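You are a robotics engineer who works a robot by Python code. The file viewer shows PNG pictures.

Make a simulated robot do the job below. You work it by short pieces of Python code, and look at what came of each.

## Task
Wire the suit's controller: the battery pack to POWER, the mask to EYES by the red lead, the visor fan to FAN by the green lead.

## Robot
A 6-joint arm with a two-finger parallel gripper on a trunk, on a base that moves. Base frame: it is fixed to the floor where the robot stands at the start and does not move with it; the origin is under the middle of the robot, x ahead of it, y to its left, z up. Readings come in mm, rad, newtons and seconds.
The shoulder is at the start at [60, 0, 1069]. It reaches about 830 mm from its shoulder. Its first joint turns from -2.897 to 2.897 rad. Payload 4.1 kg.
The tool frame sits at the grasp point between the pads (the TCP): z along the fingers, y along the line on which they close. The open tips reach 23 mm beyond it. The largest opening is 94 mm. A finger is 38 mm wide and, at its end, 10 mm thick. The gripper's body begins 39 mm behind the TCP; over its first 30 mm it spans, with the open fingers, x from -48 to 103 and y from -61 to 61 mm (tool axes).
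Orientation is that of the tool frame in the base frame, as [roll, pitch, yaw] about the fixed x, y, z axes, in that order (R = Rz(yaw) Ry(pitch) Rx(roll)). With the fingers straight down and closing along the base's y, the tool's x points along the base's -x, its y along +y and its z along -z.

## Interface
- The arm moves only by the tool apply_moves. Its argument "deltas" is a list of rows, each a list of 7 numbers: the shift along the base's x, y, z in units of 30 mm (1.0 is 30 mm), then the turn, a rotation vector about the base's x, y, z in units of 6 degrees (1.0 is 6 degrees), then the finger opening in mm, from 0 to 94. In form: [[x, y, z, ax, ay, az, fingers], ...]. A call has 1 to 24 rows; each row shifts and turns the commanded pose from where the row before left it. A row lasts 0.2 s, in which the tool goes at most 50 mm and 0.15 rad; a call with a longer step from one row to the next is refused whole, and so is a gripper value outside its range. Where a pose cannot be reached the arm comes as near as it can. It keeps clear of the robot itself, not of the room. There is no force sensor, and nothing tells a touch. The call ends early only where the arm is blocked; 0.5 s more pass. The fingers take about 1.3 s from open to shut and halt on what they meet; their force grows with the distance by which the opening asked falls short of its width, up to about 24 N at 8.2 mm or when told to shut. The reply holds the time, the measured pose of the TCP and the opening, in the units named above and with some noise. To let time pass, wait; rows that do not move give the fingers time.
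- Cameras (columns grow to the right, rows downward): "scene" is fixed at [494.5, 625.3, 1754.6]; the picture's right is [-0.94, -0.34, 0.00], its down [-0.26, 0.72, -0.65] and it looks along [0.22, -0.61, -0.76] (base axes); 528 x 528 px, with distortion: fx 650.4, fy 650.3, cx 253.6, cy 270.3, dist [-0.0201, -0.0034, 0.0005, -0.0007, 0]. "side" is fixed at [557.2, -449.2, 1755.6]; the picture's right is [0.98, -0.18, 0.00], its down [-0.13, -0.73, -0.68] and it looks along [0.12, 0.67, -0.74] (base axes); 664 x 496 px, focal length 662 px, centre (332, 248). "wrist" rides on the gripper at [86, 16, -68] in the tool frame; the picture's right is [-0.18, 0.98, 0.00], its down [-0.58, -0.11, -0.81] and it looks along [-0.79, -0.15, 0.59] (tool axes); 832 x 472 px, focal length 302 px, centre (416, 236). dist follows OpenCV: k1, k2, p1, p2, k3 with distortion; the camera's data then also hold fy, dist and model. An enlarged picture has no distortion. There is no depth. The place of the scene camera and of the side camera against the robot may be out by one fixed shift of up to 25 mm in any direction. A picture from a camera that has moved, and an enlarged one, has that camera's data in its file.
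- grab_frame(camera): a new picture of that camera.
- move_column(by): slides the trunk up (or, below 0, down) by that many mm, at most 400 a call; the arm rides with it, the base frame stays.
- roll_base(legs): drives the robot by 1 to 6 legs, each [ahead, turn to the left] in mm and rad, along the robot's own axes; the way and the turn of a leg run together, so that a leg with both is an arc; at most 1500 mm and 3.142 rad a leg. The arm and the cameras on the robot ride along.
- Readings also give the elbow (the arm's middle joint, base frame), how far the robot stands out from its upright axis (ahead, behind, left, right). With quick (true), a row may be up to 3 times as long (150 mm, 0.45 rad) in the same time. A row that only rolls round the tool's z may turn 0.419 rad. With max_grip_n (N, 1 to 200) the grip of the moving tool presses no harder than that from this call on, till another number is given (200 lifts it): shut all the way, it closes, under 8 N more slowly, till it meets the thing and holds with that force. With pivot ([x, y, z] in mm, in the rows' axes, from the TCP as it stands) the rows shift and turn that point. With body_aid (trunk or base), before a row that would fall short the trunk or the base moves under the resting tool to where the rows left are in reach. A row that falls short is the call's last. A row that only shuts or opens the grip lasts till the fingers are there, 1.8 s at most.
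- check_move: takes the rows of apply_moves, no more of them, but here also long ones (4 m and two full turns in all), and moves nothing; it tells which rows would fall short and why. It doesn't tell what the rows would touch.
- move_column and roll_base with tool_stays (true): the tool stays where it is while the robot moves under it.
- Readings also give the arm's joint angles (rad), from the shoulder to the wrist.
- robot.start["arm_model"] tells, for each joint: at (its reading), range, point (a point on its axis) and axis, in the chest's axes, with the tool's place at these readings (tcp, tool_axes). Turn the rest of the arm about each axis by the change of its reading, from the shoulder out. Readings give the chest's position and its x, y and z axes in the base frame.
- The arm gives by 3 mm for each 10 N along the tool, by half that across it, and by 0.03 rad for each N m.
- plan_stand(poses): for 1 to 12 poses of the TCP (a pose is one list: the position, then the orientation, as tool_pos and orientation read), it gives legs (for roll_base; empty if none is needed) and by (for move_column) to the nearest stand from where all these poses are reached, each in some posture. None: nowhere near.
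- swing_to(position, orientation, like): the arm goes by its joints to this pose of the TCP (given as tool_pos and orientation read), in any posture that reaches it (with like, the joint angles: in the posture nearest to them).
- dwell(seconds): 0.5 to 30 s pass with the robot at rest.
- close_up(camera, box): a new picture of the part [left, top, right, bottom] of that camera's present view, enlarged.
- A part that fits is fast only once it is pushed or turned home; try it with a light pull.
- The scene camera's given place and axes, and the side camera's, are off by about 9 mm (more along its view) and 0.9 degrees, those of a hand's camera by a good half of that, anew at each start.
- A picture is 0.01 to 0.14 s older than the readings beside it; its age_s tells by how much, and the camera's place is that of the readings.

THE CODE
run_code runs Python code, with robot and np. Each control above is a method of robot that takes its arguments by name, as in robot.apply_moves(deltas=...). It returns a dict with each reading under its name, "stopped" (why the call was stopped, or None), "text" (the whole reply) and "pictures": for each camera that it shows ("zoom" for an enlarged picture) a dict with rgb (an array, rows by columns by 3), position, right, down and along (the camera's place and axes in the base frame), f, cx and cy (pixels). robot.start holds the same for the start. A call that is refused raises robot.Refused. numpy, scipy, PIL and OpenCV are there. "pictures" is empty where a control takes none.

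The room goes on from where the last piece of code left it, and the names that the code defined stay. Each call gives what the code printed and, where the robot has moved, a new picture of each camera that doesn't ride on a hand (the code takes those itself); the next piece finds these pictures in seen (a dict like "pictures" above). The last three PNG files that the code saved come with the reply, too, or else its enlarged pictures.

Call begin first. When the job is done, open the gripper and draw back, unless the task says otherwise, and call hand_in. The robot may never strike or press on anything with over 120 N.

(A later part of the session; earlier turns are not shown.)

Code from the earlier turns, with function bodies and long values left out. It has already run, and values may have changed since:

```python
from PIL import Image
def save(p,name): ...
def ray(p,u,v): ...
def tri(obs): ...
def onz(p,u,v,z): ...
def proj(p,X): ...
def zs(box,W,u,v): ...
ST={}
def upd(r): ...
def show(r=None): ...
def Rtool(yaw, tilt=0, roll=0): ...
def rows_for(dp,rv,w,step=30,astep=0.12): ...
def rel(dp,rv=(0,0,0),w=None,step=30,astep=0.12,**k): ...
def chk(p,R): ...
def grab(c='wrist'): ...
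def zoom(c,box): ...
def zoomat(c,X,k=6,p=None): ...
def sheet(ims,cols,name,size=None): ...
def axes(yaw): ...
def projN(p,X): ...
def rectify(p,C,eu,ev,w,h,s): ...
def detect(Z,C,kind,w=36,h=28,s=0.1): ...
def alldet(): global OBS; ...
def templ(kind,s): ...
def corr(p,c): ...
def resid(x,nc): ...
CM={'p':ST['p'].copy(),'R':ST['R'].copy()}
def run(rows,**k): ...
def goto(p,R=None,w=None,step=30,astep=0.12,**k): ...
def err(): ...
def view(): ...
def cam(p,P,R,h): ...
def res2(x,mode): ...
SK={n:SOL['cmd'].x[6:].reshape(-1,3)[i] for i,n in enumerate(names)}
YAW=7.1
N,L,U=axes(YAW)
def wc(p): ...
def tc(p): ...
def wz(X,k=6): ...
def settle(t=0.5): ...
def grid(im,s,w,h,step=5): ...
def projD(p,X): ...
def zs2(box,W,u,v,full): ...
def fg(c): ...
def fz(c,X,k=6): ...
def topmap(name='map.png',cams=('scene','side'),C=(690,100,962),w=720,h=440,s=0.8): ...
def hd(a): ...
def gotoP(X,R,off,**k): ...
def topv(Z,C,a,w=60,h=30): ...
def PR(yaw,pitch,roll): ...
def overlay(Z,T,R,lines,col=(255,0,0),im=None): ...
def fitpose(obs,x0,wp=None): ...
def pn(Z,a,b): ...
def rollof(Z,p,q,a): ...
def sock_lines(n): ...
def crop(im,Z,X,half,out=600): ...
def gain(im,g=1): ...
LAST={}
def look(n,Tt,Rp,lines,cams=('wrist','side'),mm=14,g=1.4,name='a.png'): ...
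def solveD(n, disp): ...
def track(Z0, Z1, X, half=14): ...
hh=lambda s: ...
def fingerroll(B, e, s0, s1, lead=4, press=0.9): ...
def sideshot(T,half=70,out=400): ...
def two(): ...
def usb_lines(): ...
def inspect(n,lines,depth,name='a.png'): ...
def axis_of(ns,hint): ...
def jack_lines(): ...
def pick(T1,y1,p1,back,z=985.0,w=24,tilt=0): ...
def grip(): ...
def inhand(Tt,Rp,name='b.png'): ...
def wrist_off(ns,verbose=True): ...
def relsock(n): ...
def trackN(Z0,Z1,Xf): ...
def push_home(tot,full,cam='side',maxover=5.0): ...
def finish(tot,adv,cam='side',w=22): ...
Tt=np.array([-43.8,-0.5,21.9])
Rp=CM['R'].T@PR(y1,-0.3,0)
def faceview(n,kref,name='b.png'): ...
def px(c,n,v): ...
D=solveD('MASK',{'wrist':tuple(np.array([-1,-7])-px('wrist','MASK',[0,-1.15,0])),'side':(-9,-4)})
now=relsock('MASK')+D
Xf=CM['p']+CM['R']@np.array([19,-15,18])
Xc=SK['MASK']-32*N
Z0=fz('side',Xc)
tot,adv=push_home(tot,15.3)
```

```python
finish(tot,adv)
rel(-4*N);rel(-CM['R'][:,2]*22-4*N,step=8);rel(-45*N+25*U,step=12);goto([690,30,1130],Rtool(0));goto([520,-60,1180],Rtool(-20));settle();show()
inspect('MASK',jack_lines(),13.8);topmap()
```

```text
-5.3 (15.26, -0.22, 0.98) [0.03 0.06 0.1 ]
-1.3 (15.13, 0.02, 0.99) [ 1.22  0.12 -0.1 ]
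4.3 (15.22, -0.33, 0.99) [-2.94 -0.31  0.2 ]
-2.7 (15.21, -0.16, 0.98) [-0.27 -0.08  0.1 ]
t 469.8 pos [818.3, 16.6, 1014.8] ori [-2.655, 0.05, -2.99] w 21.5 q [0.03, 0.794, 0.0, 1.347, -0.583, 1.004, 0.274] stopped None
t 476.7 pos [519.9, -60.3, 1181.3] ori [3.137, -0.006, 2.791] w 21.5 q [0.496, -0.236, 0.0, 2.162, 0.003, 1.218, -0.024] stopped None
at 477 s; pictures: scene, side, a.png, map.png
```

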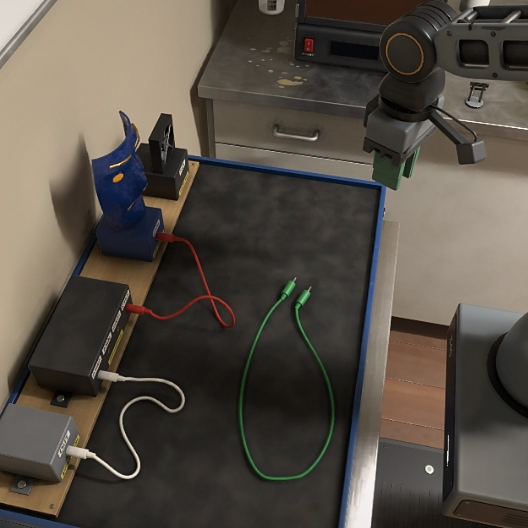

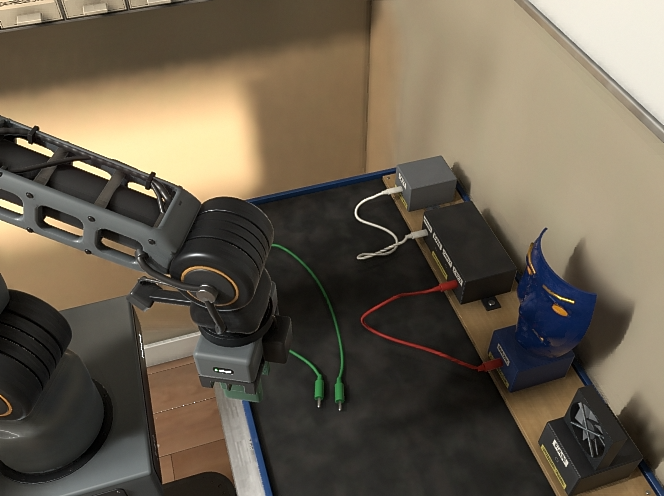

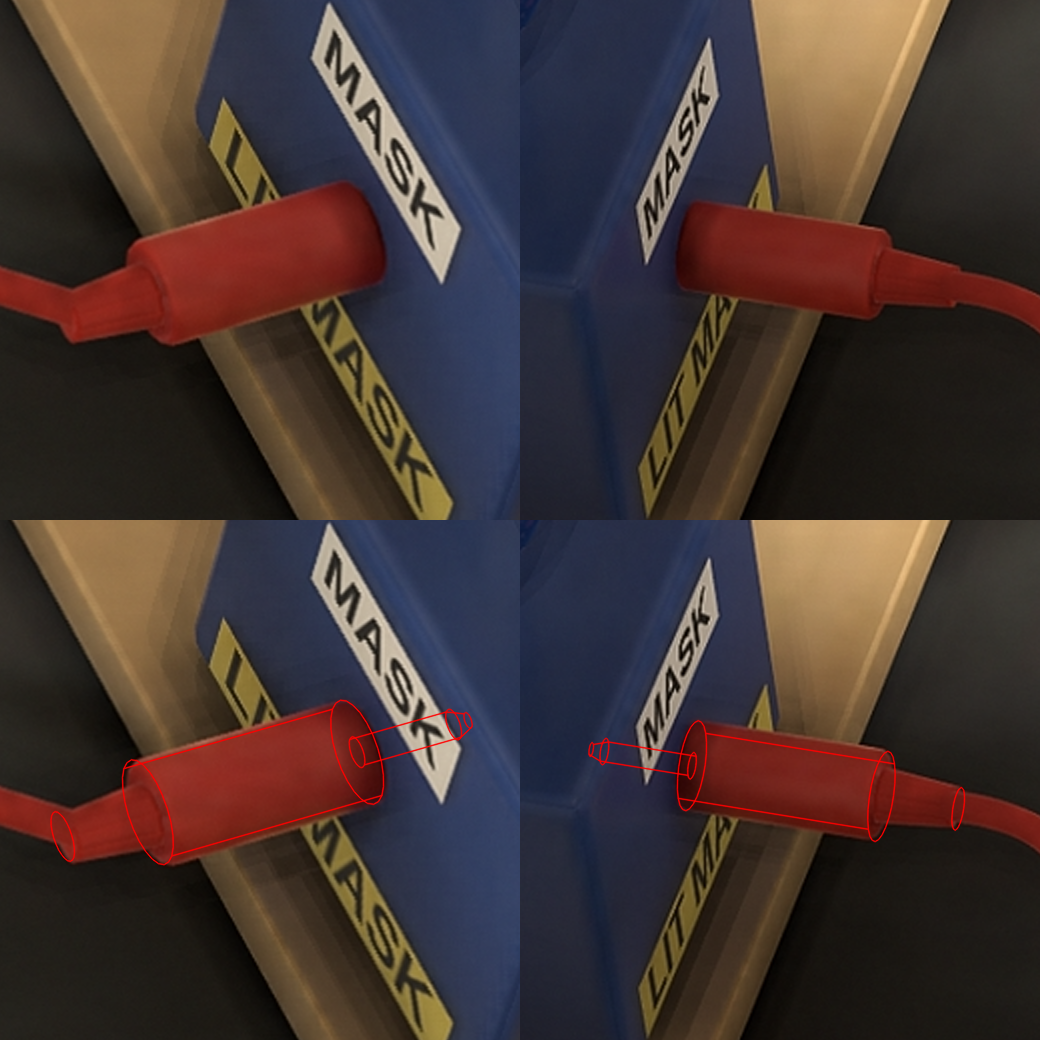

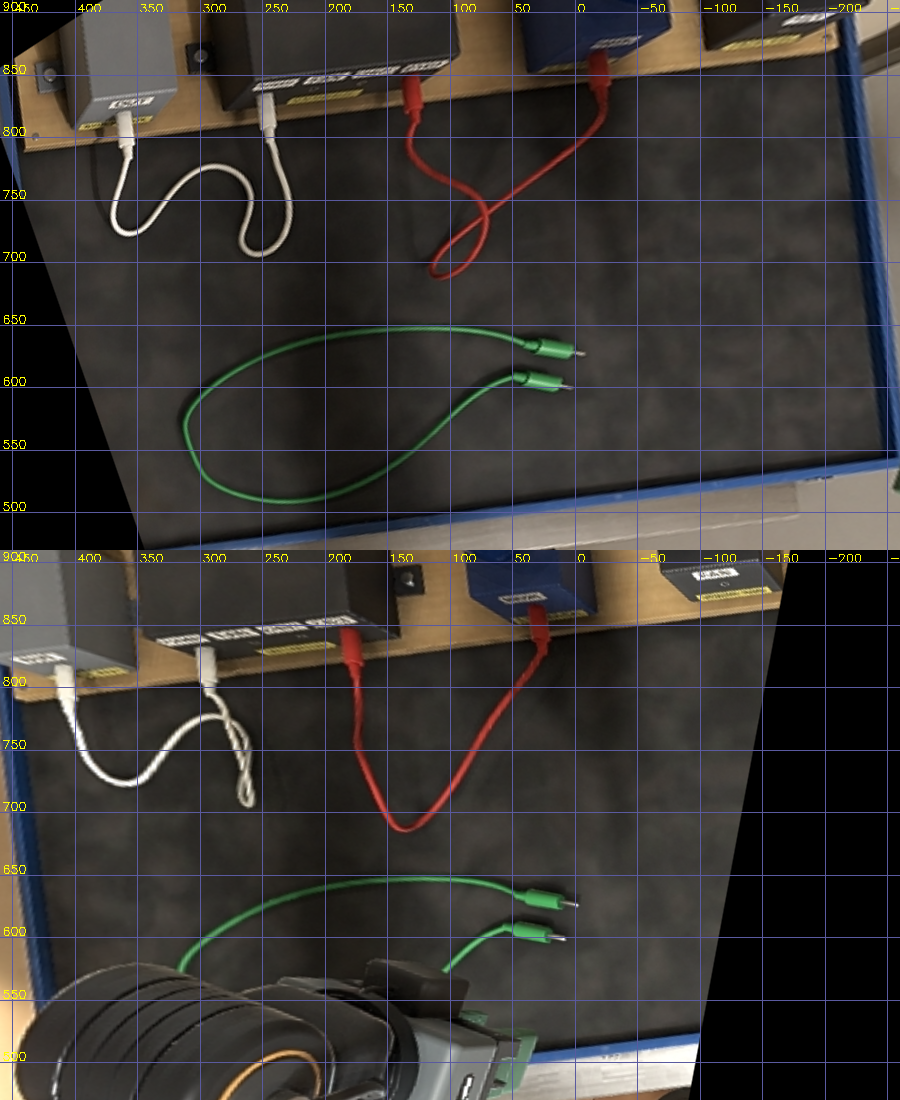

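```python
C=np.array([630,20,966.])
goto([590,10,1100],Rtool(-10),w=60);goto([622,20,1040],Rtool(-8,0));settle();Z2=wz(C,4.2);print(err())
goto([631,25,1020],Rtool(-98,0),w=30);settle();Z3=wz(C,3.6);show();print(err())
save(Z2,'b.png');save(Z3,'c.png')
```

```text
(array([-1.1, -0.9,  1.4]), array([-0.06,  0.24, -0.17]))
t 483.3 pos [631.3, 25.7, 1020.2] ori [3.14, -0.001, 1.427] w 29.6 q [0.176, 0.293, 0.0, 2.094, 0.002, 0.754, 1.658] stopped None
(array([0.3, 0.7, 0.2]), array([ 0.04, -0.1 , -0.24]))
at 483 s; pictures: scene, side, b.png, c.png
```

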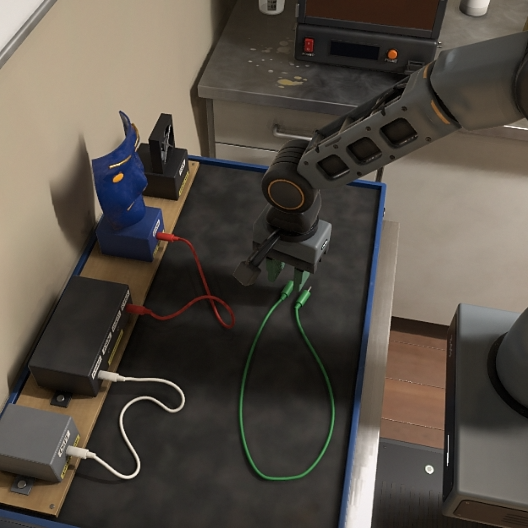

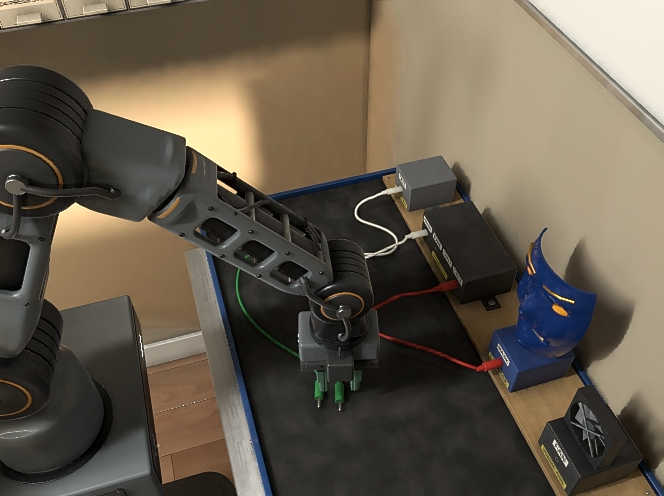

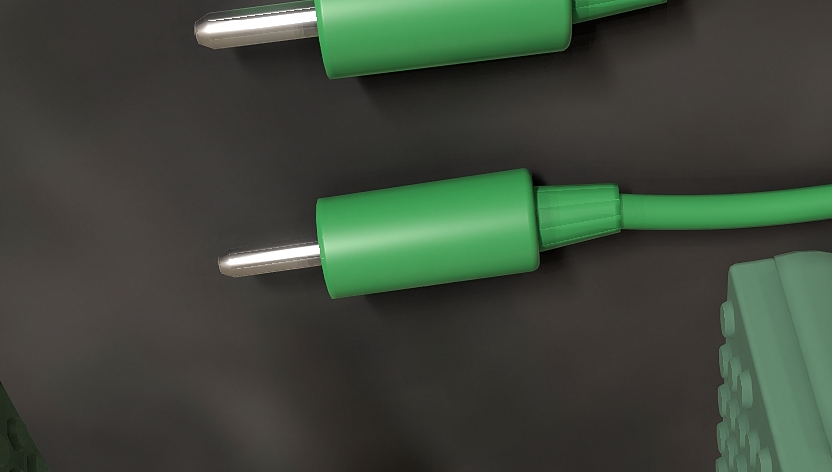

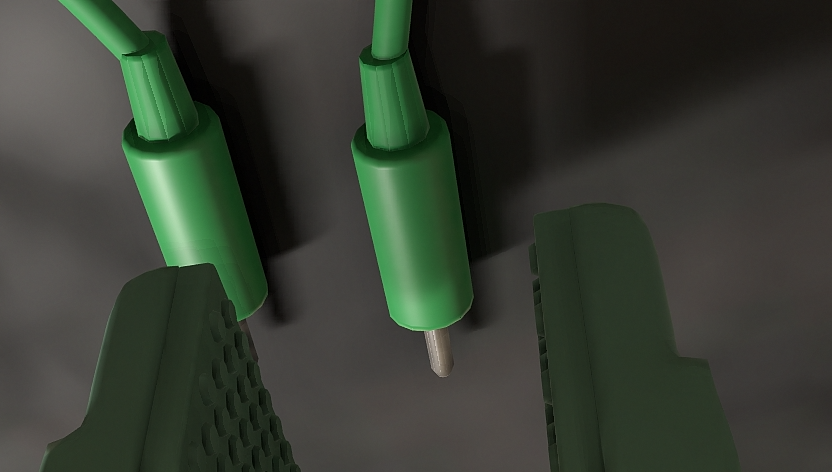

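```python
ns=[pn(Z2,(326,198),(520,168)),pn(Z2,(340,298),(530,271)),pn(Z3,(353,160),(389,308)),pn(Z3,(449,140),(472,290))]
a,y1,p1=axis_of(ns,-98)
T1,e1=tri([(Z2,219,265),(Z3,443,372)]);print(T1,e1)
im=pick(T1,y1,p1,39,z=985.3,w=19);Image.fromarray(im).save('a.png')
Tt=CM['R'].T@(T1-CM['p']);Rp=CM['R'].T@PR(y1,p1,0);print(Tt);Tt[1]=-.55
grip();rel([2,6,35],step=8);settle();inhand(Tt,Rp)
```

```text
yaw -98.58470917686599 pitch -0.19432217747903474 [-0.05  0.02  0.16 -0.19]
[626.31  -4.8  965.48] [0.19, 0.19]
(array([-0.93,  0.53,  0.6 ]), array([0.01, 0.03, 0.  ]))
[-39.    -0.    19.82]
11.7
10.7
at 491 s; pictures: scene, side, a.png, b.png
```

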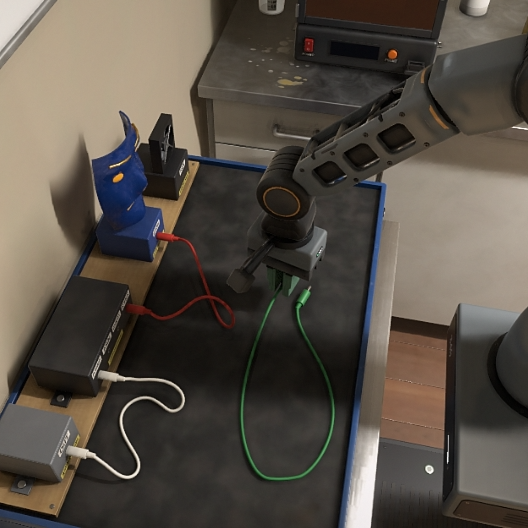

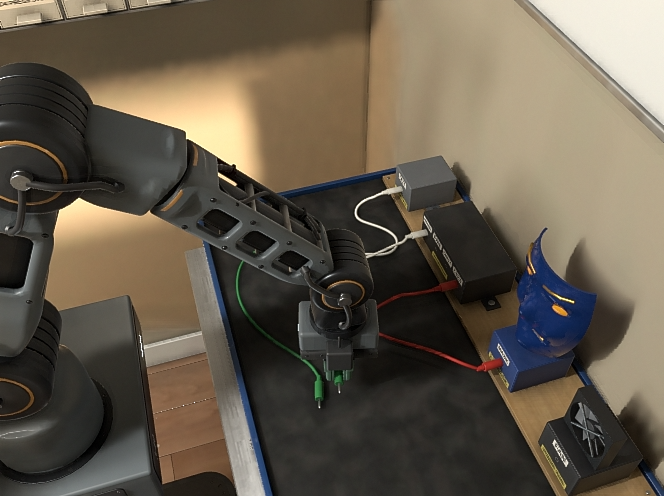

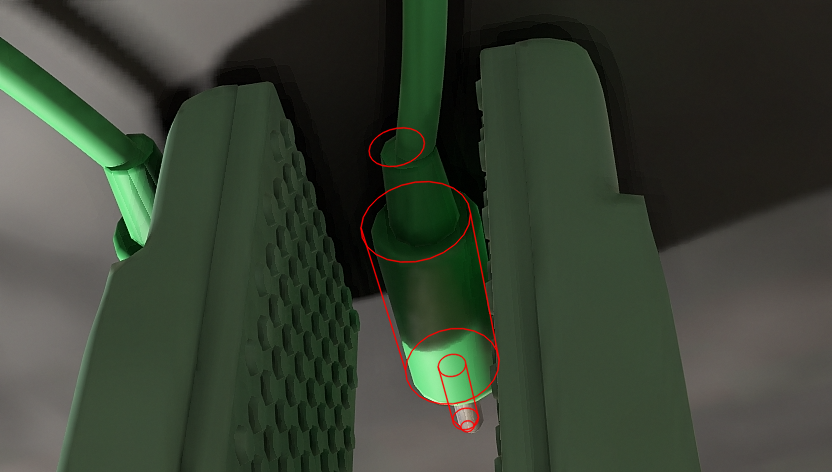

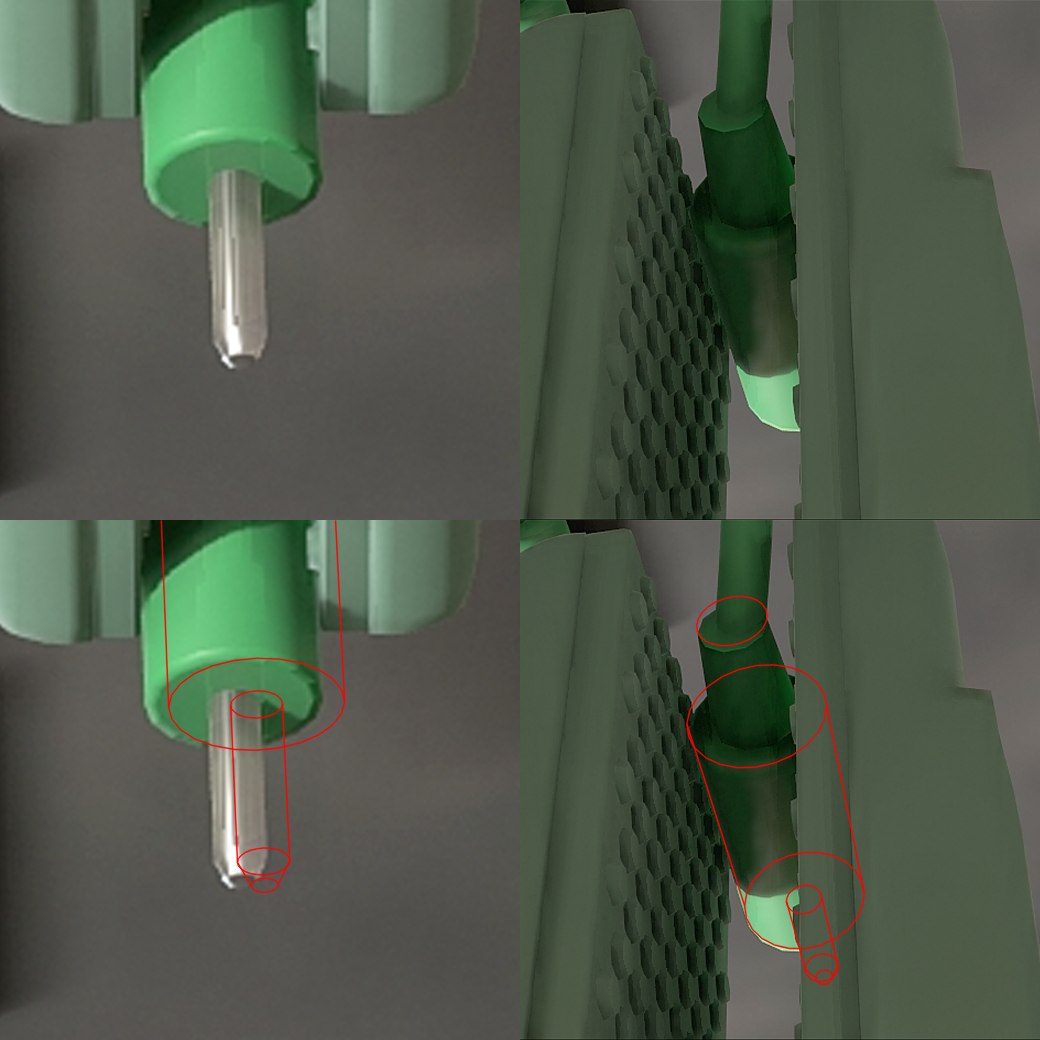

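```python
Tt=np.array([-39.2,-0.9,19.6]);Rp=Rp@PR(-1,0,0)
for P,y in(([640,70,1100],-88),([670,130,1140],-55),([700,195,1120],-20),([715,212,1065],3)):
    goto(P,Rtool(y),step=15,astep=.1)
Rins=PR(YAW,0,-14)@Rp.T
gotoP(SK['FAN']-45*N+22*U,Rins,Tt,step=12,astep=.08);gotoP(SK['FAN']-25*N,Rins,Tt,step=8);settle();show();print(err())
topmap();save(grab(),'a.png')
```

```text
t 500.5 pos [758.5, 224.7, 1016.3] ori [-2.898, 0.001, -3.004] w 10.7 q [-0.291, 0.763, 0.0, 1.351, -0.262, 1.108, 0.403] stopped None
(array([-0.15,  0.81,  1.13]), array([ 0.06, -0.1 , -0.23]))
at 500 s; pictures: scene, side, map.png, a.png
```

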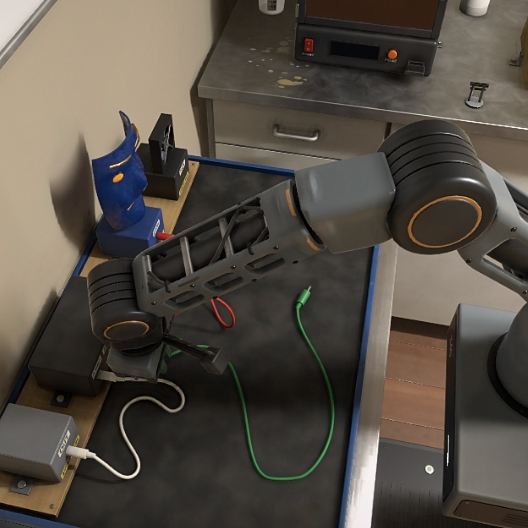

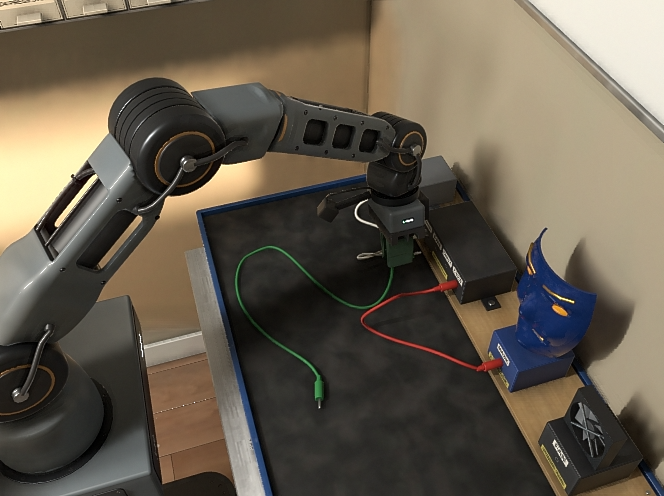

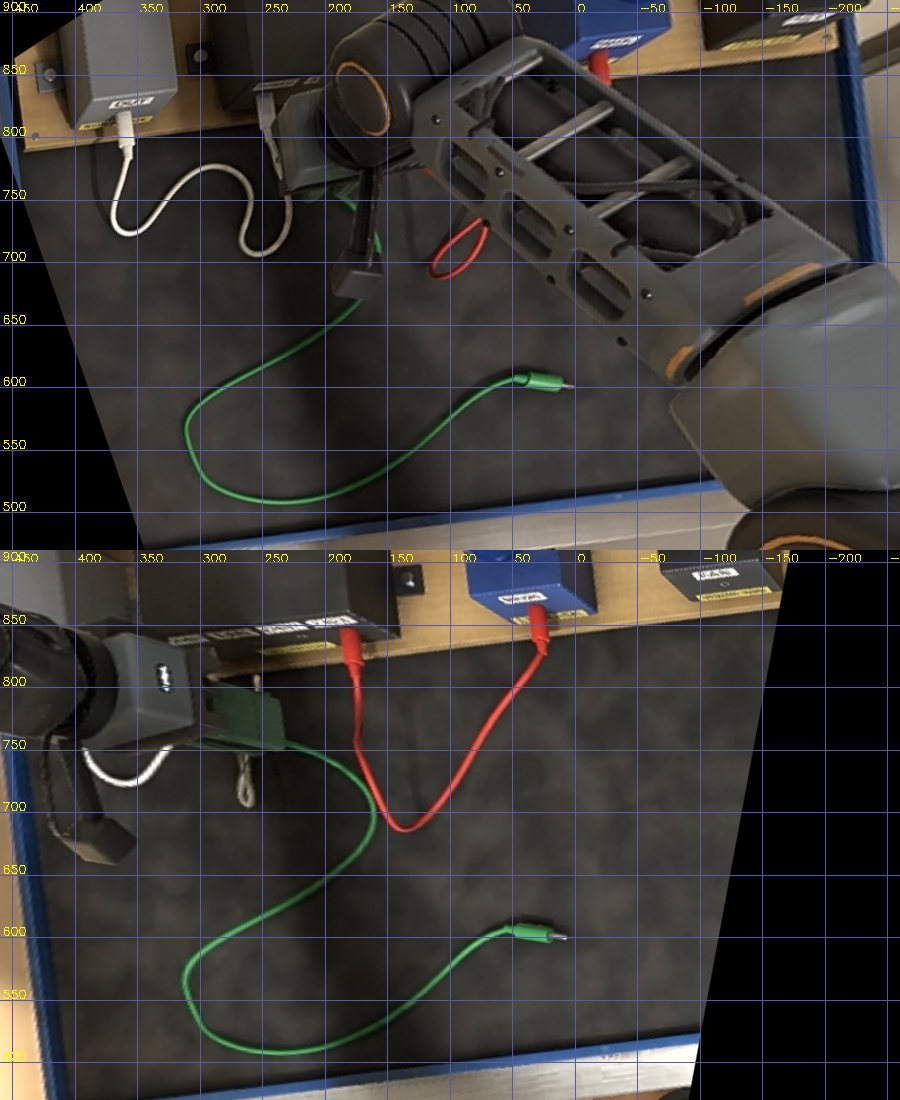

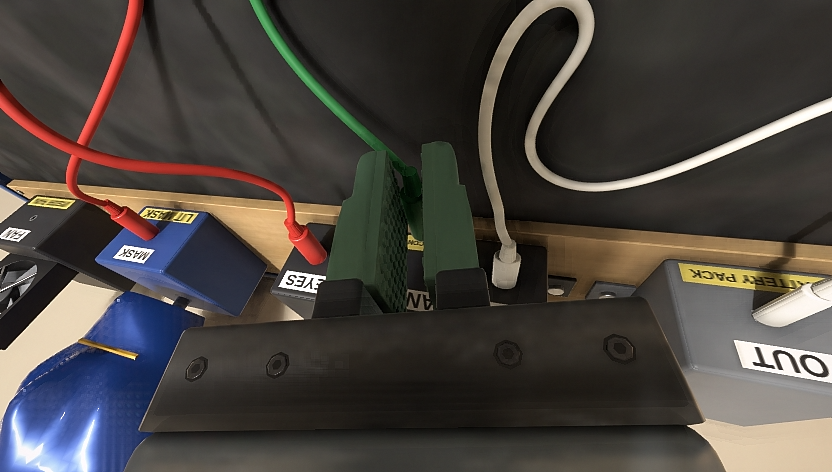

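```python
import inspect as _i
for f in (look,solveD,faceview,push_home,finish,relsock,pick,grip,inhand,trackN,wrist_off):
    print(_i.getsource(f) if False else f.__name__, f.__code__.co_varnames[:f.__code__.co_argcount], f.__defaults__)
n='FAN'
gotoP(SK[n]-4*N,Rins,Tt,step=5);settle()
print(relsock(n))
look(n,Tt,Rp,jack_lines(),cams=('wrist','side'),mm=14)
faceview(n,6)
```

```text
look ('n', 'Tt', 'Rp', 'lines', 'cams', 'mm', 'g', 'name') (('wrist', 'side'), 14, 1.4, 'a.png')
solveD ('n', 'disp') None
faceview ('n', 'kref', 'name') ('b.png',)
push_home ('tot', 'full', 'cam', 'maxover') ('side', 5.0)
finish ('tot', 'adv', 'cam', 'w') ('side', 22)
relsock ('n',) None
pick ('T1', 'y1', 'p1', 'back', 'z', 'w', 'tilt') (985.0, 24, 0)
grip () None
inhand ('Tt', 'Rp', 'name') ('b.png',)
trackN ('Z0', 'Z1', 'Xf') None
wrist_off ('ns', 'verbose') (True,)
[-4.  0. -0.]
at 502 s; pictures: scene, side, a.png, b.png
```

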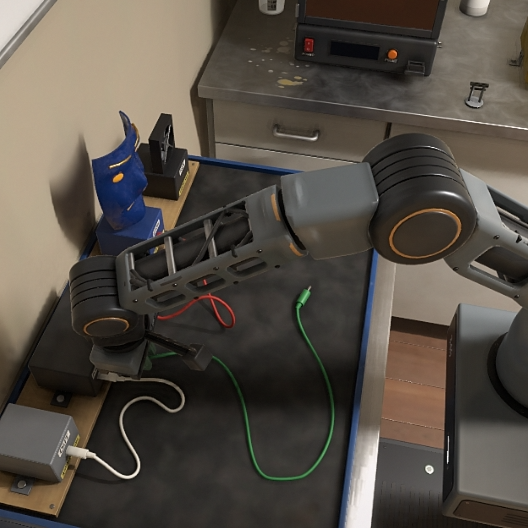

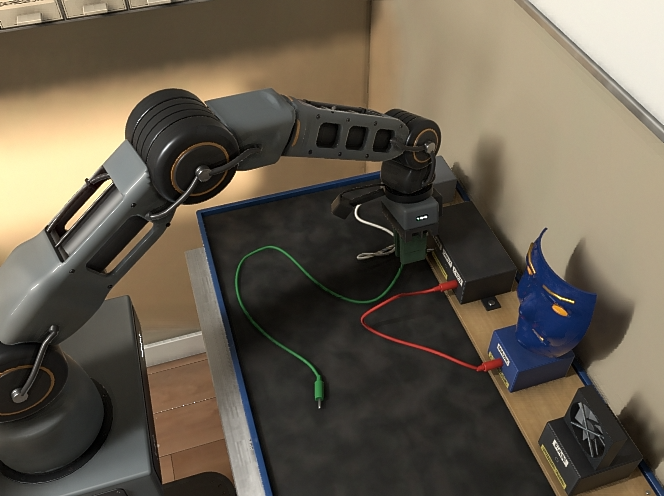

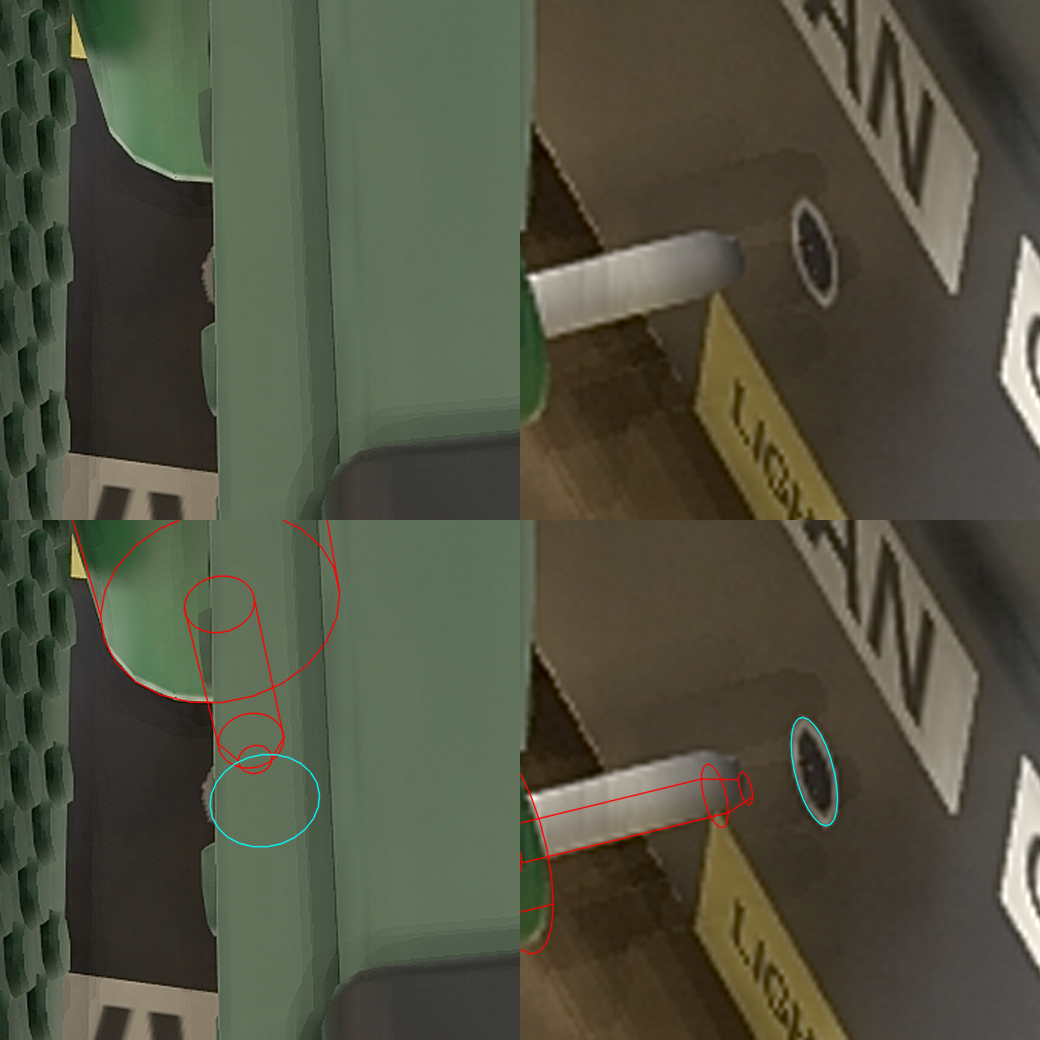

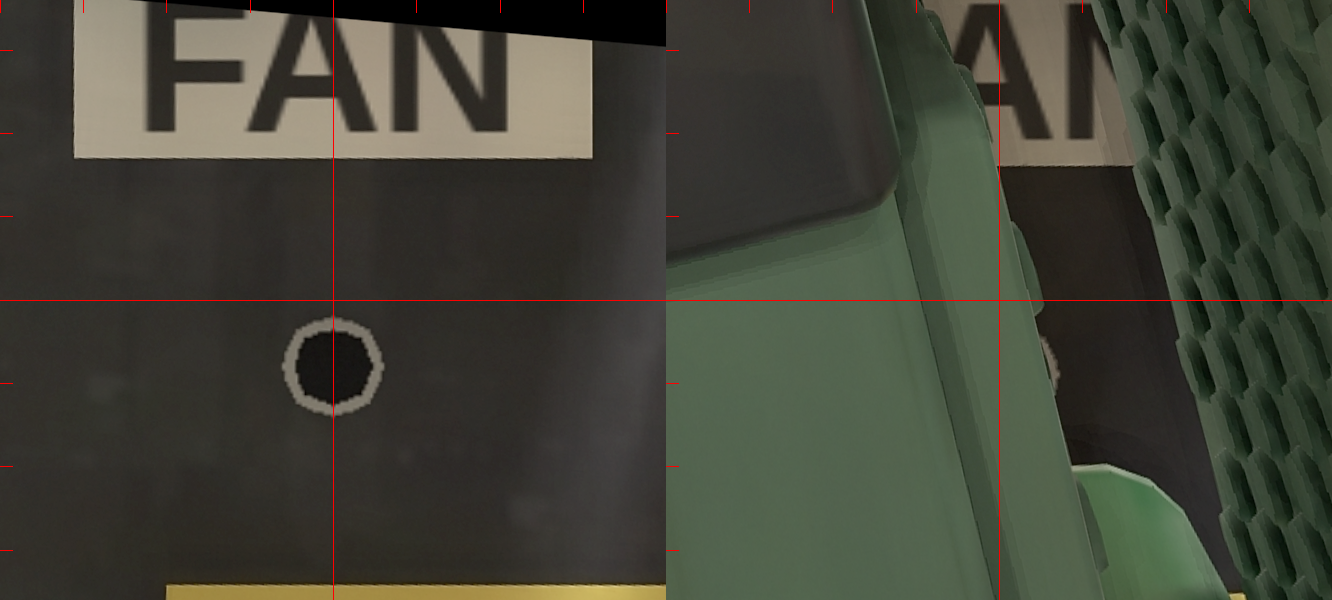

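```python
for c in ('wrist','side'):
    print(c,[np.round(px(c,n,d),1) for d in ([1,0,0],[0,1,0],[0,0,1])])
D=solveD(n,{'wrist':(10,7),'side':(-7,-14)})
print(D, relsock(n)+D)
```

```text
wrist [array([2.3, 9.9]), array([17.8,  2.1]), array([-4. , 15.4])]
side [array([17.1, -4.2]), array([ -7.4, -13. ]), array([  2. , -12.6])]
plug is off by N,L,U [-0.17  0.68  0.46] res px [-0.02 -0.04  0.02 -0.04]
[-0.17  0.68  0.46] [-4.17  0.68  0.46]
at 502 s; pictures: none, as the robot has not moved
```

```python
rel(2.8*N-0.68*L-0.46*U);settle()
print(relsock(n),err())
look(n,Tt,Rp,jack_lines(),cams=('wrist','side'),mm=14)
faceview(n,6)
```

```text
[-1.2  -0.68 -0.46] (array([ 1.25, -0.55,  0.39]), array([ 0.12, -0.15, -0.29]))
at 503 s; pictures: scene, side, a.png, b.png
```

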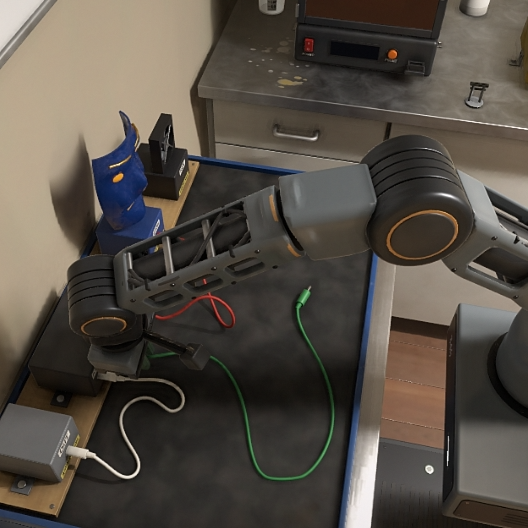

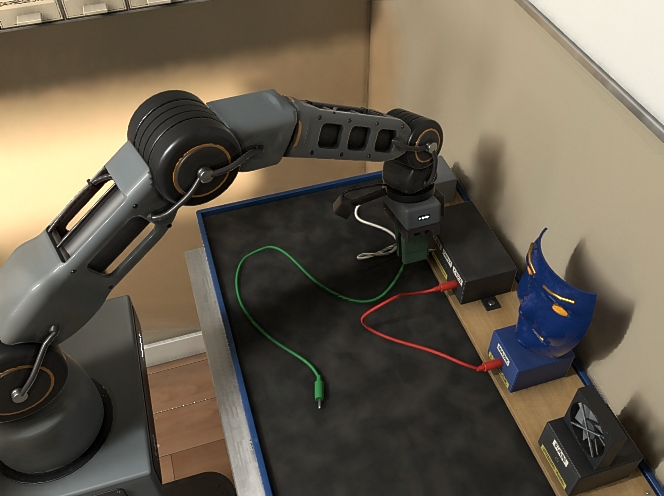

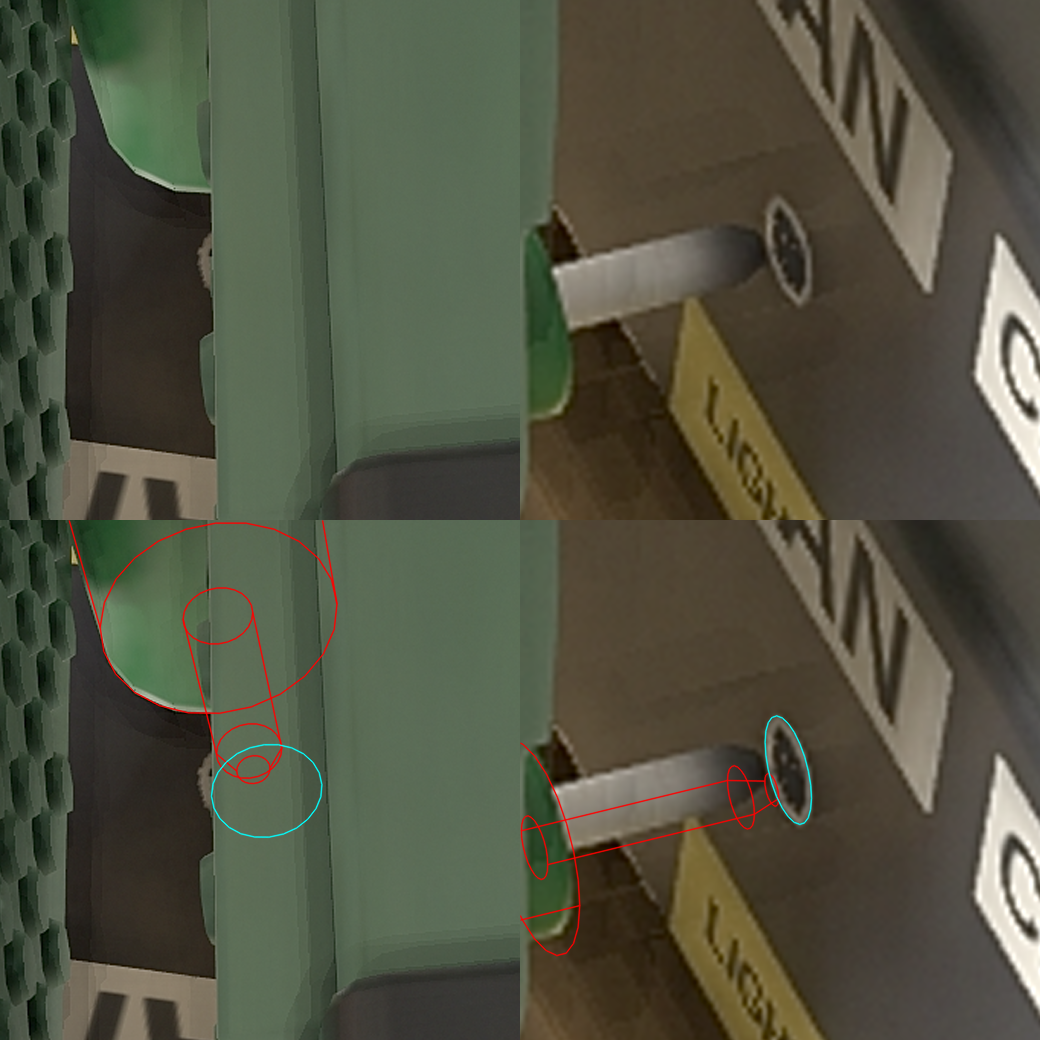

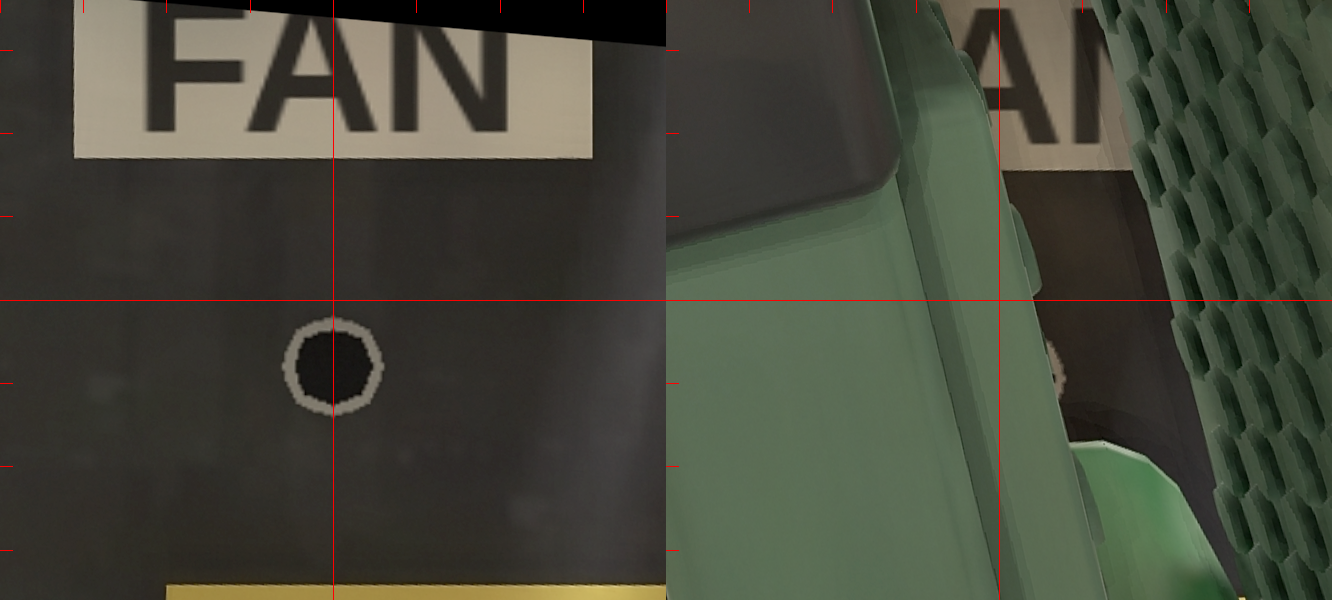

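```python
D=solveD(n,{'wrist':(14,12),'side':(-8,-22)})
now=relsock(n)+D;print(now)
rel(-now[1]*L-now[2]*U);settle()
Xf=CM['p']+CM['R']@np.array([19,-15,18]);Xc=SK[n]-30*N;Z0=fz('side',Xc);tot=0
for k in range(2):
    rel(3*N);tot+=3
settle()
Z1=fz('side',Xc);print(tot,trackN(Z0,Z1,Xf))
look(n,Tt,Rp,jack_lines(),cams=('wrist','side'),mm=14)
```

```text
plug is off by N,L,U [-0.14  0.97  0.76] res px [ 0.17  0.37 -0.15  0.37]
[-1.34  0.29  0.3 ]
6 (5.09, -0.15, 0.91)
at 506 s; pictures: scene, side, a.png
```

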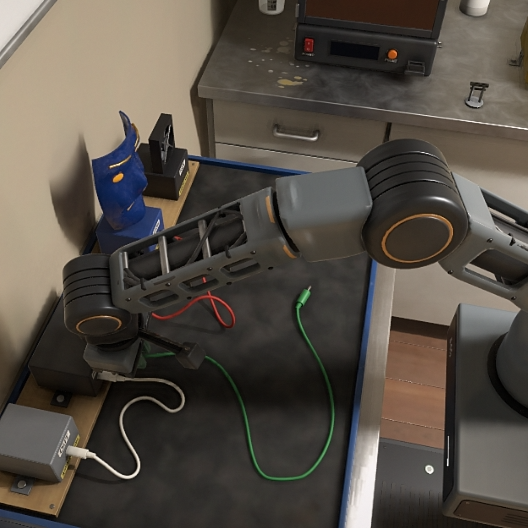

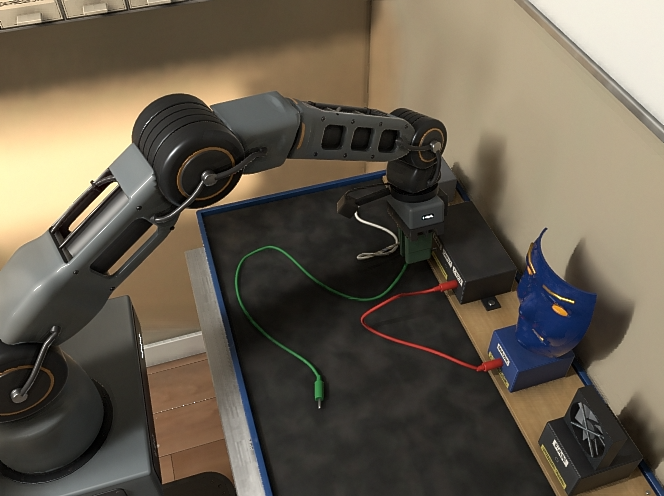

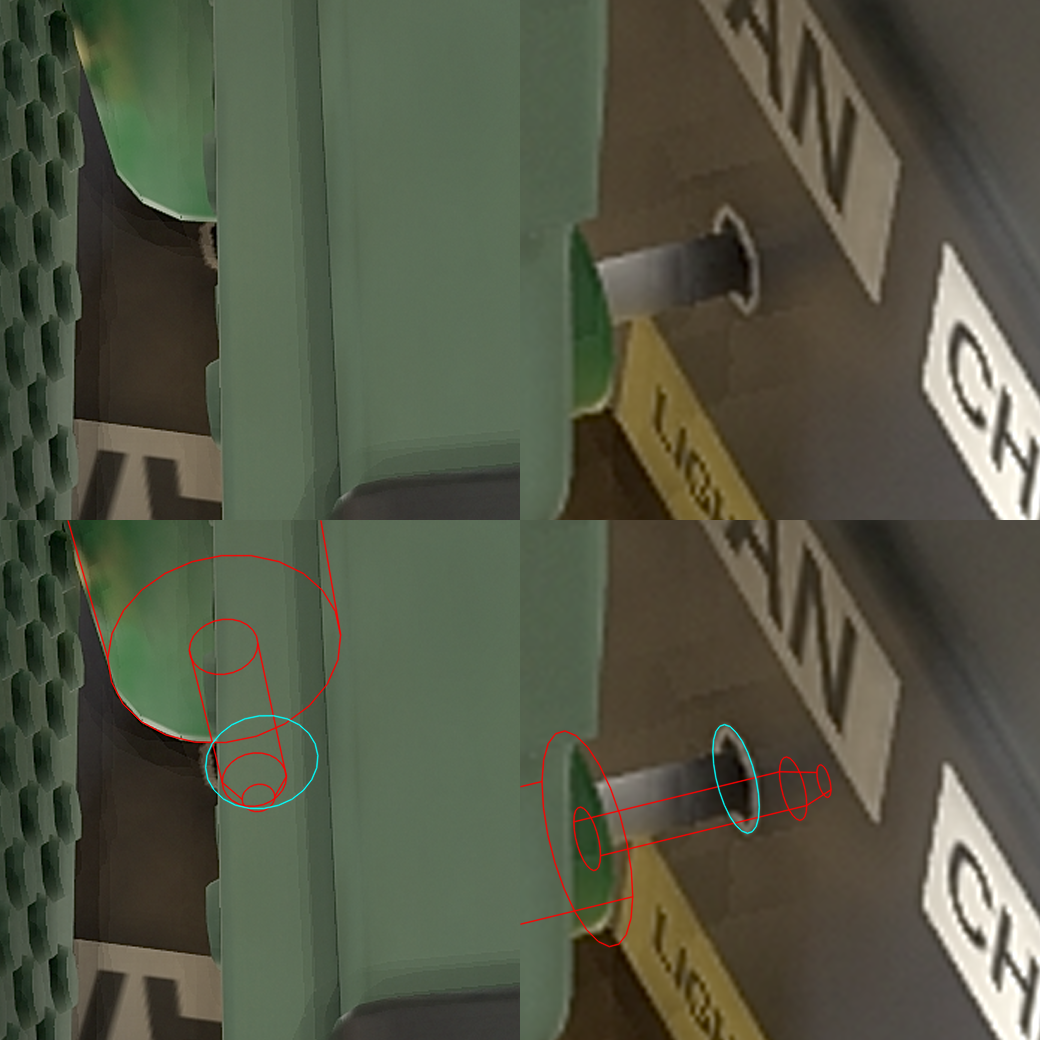

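```python
tot,adv=push_home(tot,15.1)
print(tot,adv)
look(n,Tt,Rp,jack_lines(),cams=('wrist','side'),mm=20)
```

```text
9 (8.3, -0.12, 0.86) [0.78 0.22 1.19] 10.8
12 (9.85, -0.25, 0.85) [-1.09 -1.55  0.39] 10.8
15 (10.89, -0.62, 0.83) [-3.57 -0.92  0.59] 10.8
18 (14.84, -0.82, 0.78) [-2.45 -0.39  0.69] 10.8
18 14.84
at 511 s; pictures: scene, side, a.png
```

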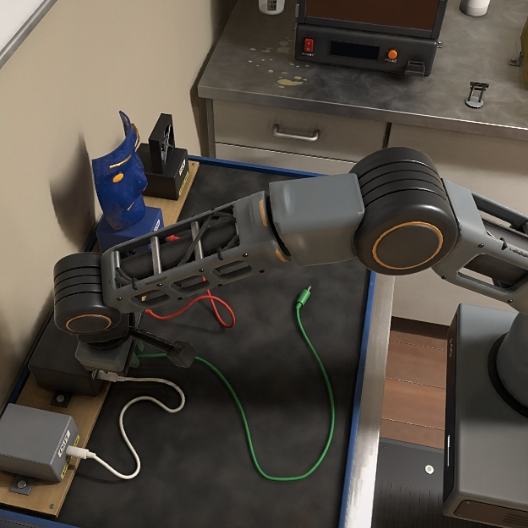

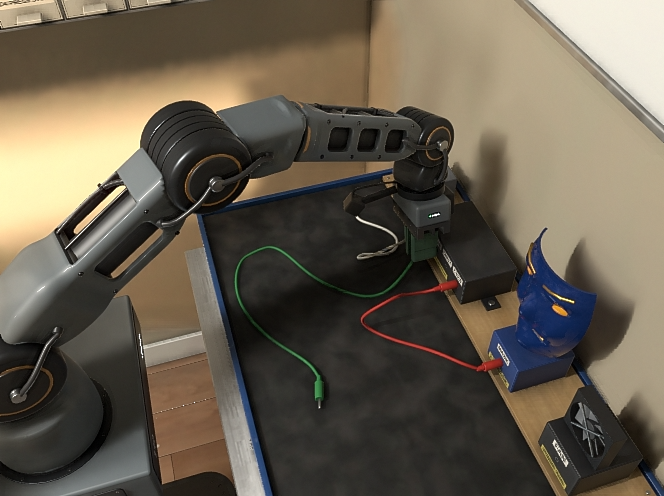

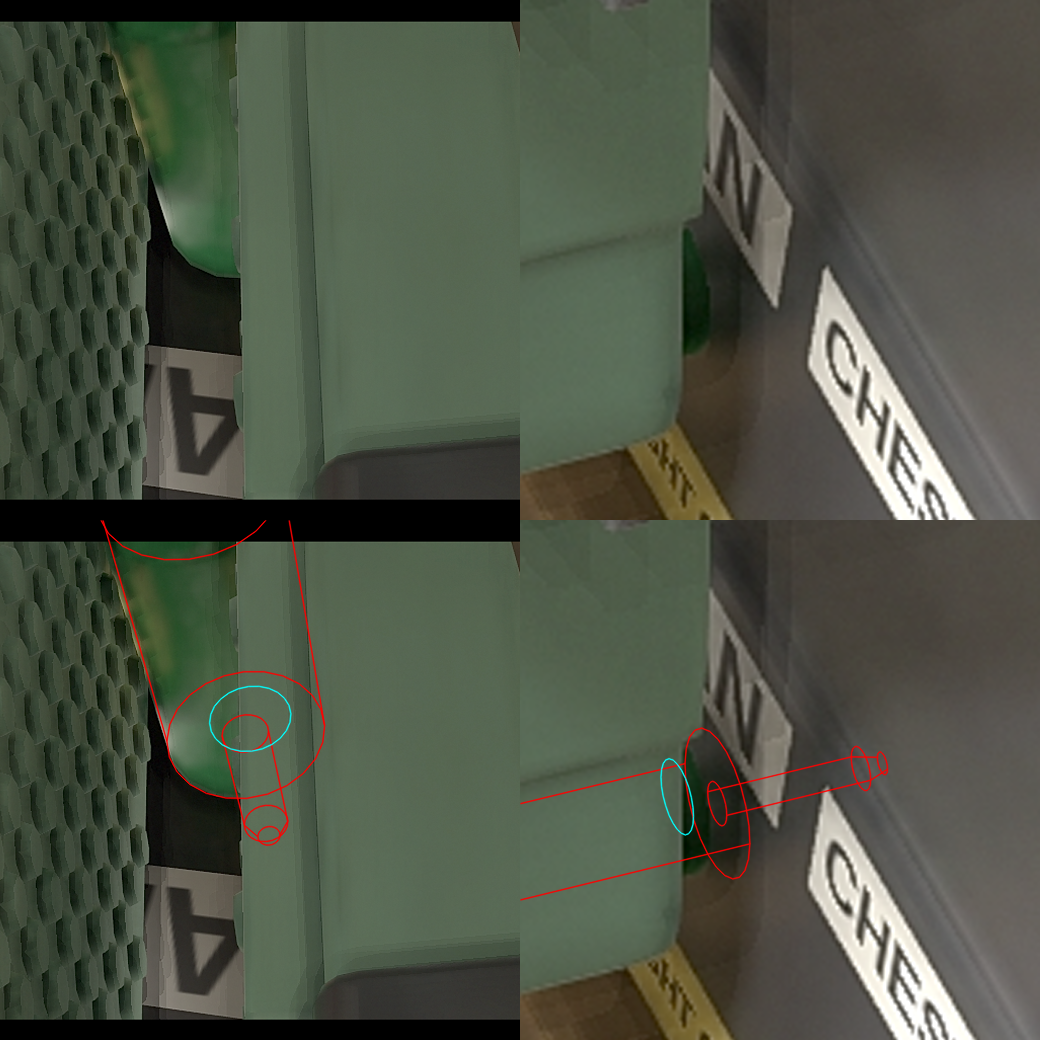

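```python
rel(1.5*N);tot+=1.5;settle()
adv=trackN(Z0,fz('side',Xc),Xf);print(tot,adv);adv=adv[0]
finish(tot,adv)
rel(-4*N); rel(-CM['R'][:,2]*45)
goto(CM['p']+np.array([-40,0,70]),CM['R'])
goto([520,-60,1180],Rtool(-20));settle()
inspect(n,jack_lines(),13.8); topmap()
```

```text
19.5 (15.11, -0.87, 0.77)
-4.4 (15.17, -0.39, 0.76) [ 0.72 -0.13  0.49]
-1.3 (15.05, -0.59, 0.77) [1.91 0.03 0.39]
4.3 (15.2, -0.47, 0.78) [-2.26 -0.5   0.59]
-2.7 (15.07, -0.77, 0.76) [ 0.42 -0.17  0.49]
t 518.8 pos [798.2, 227.8, 1014.8] ori [-2.897, -0.007, -3.008] w 21.2 q [-0.271, 0.902, 0.0, 1.101, -0.25, 1.22, 0.353] stopped None
at 525 s; pictures: scene, side, a.png, map.png
```

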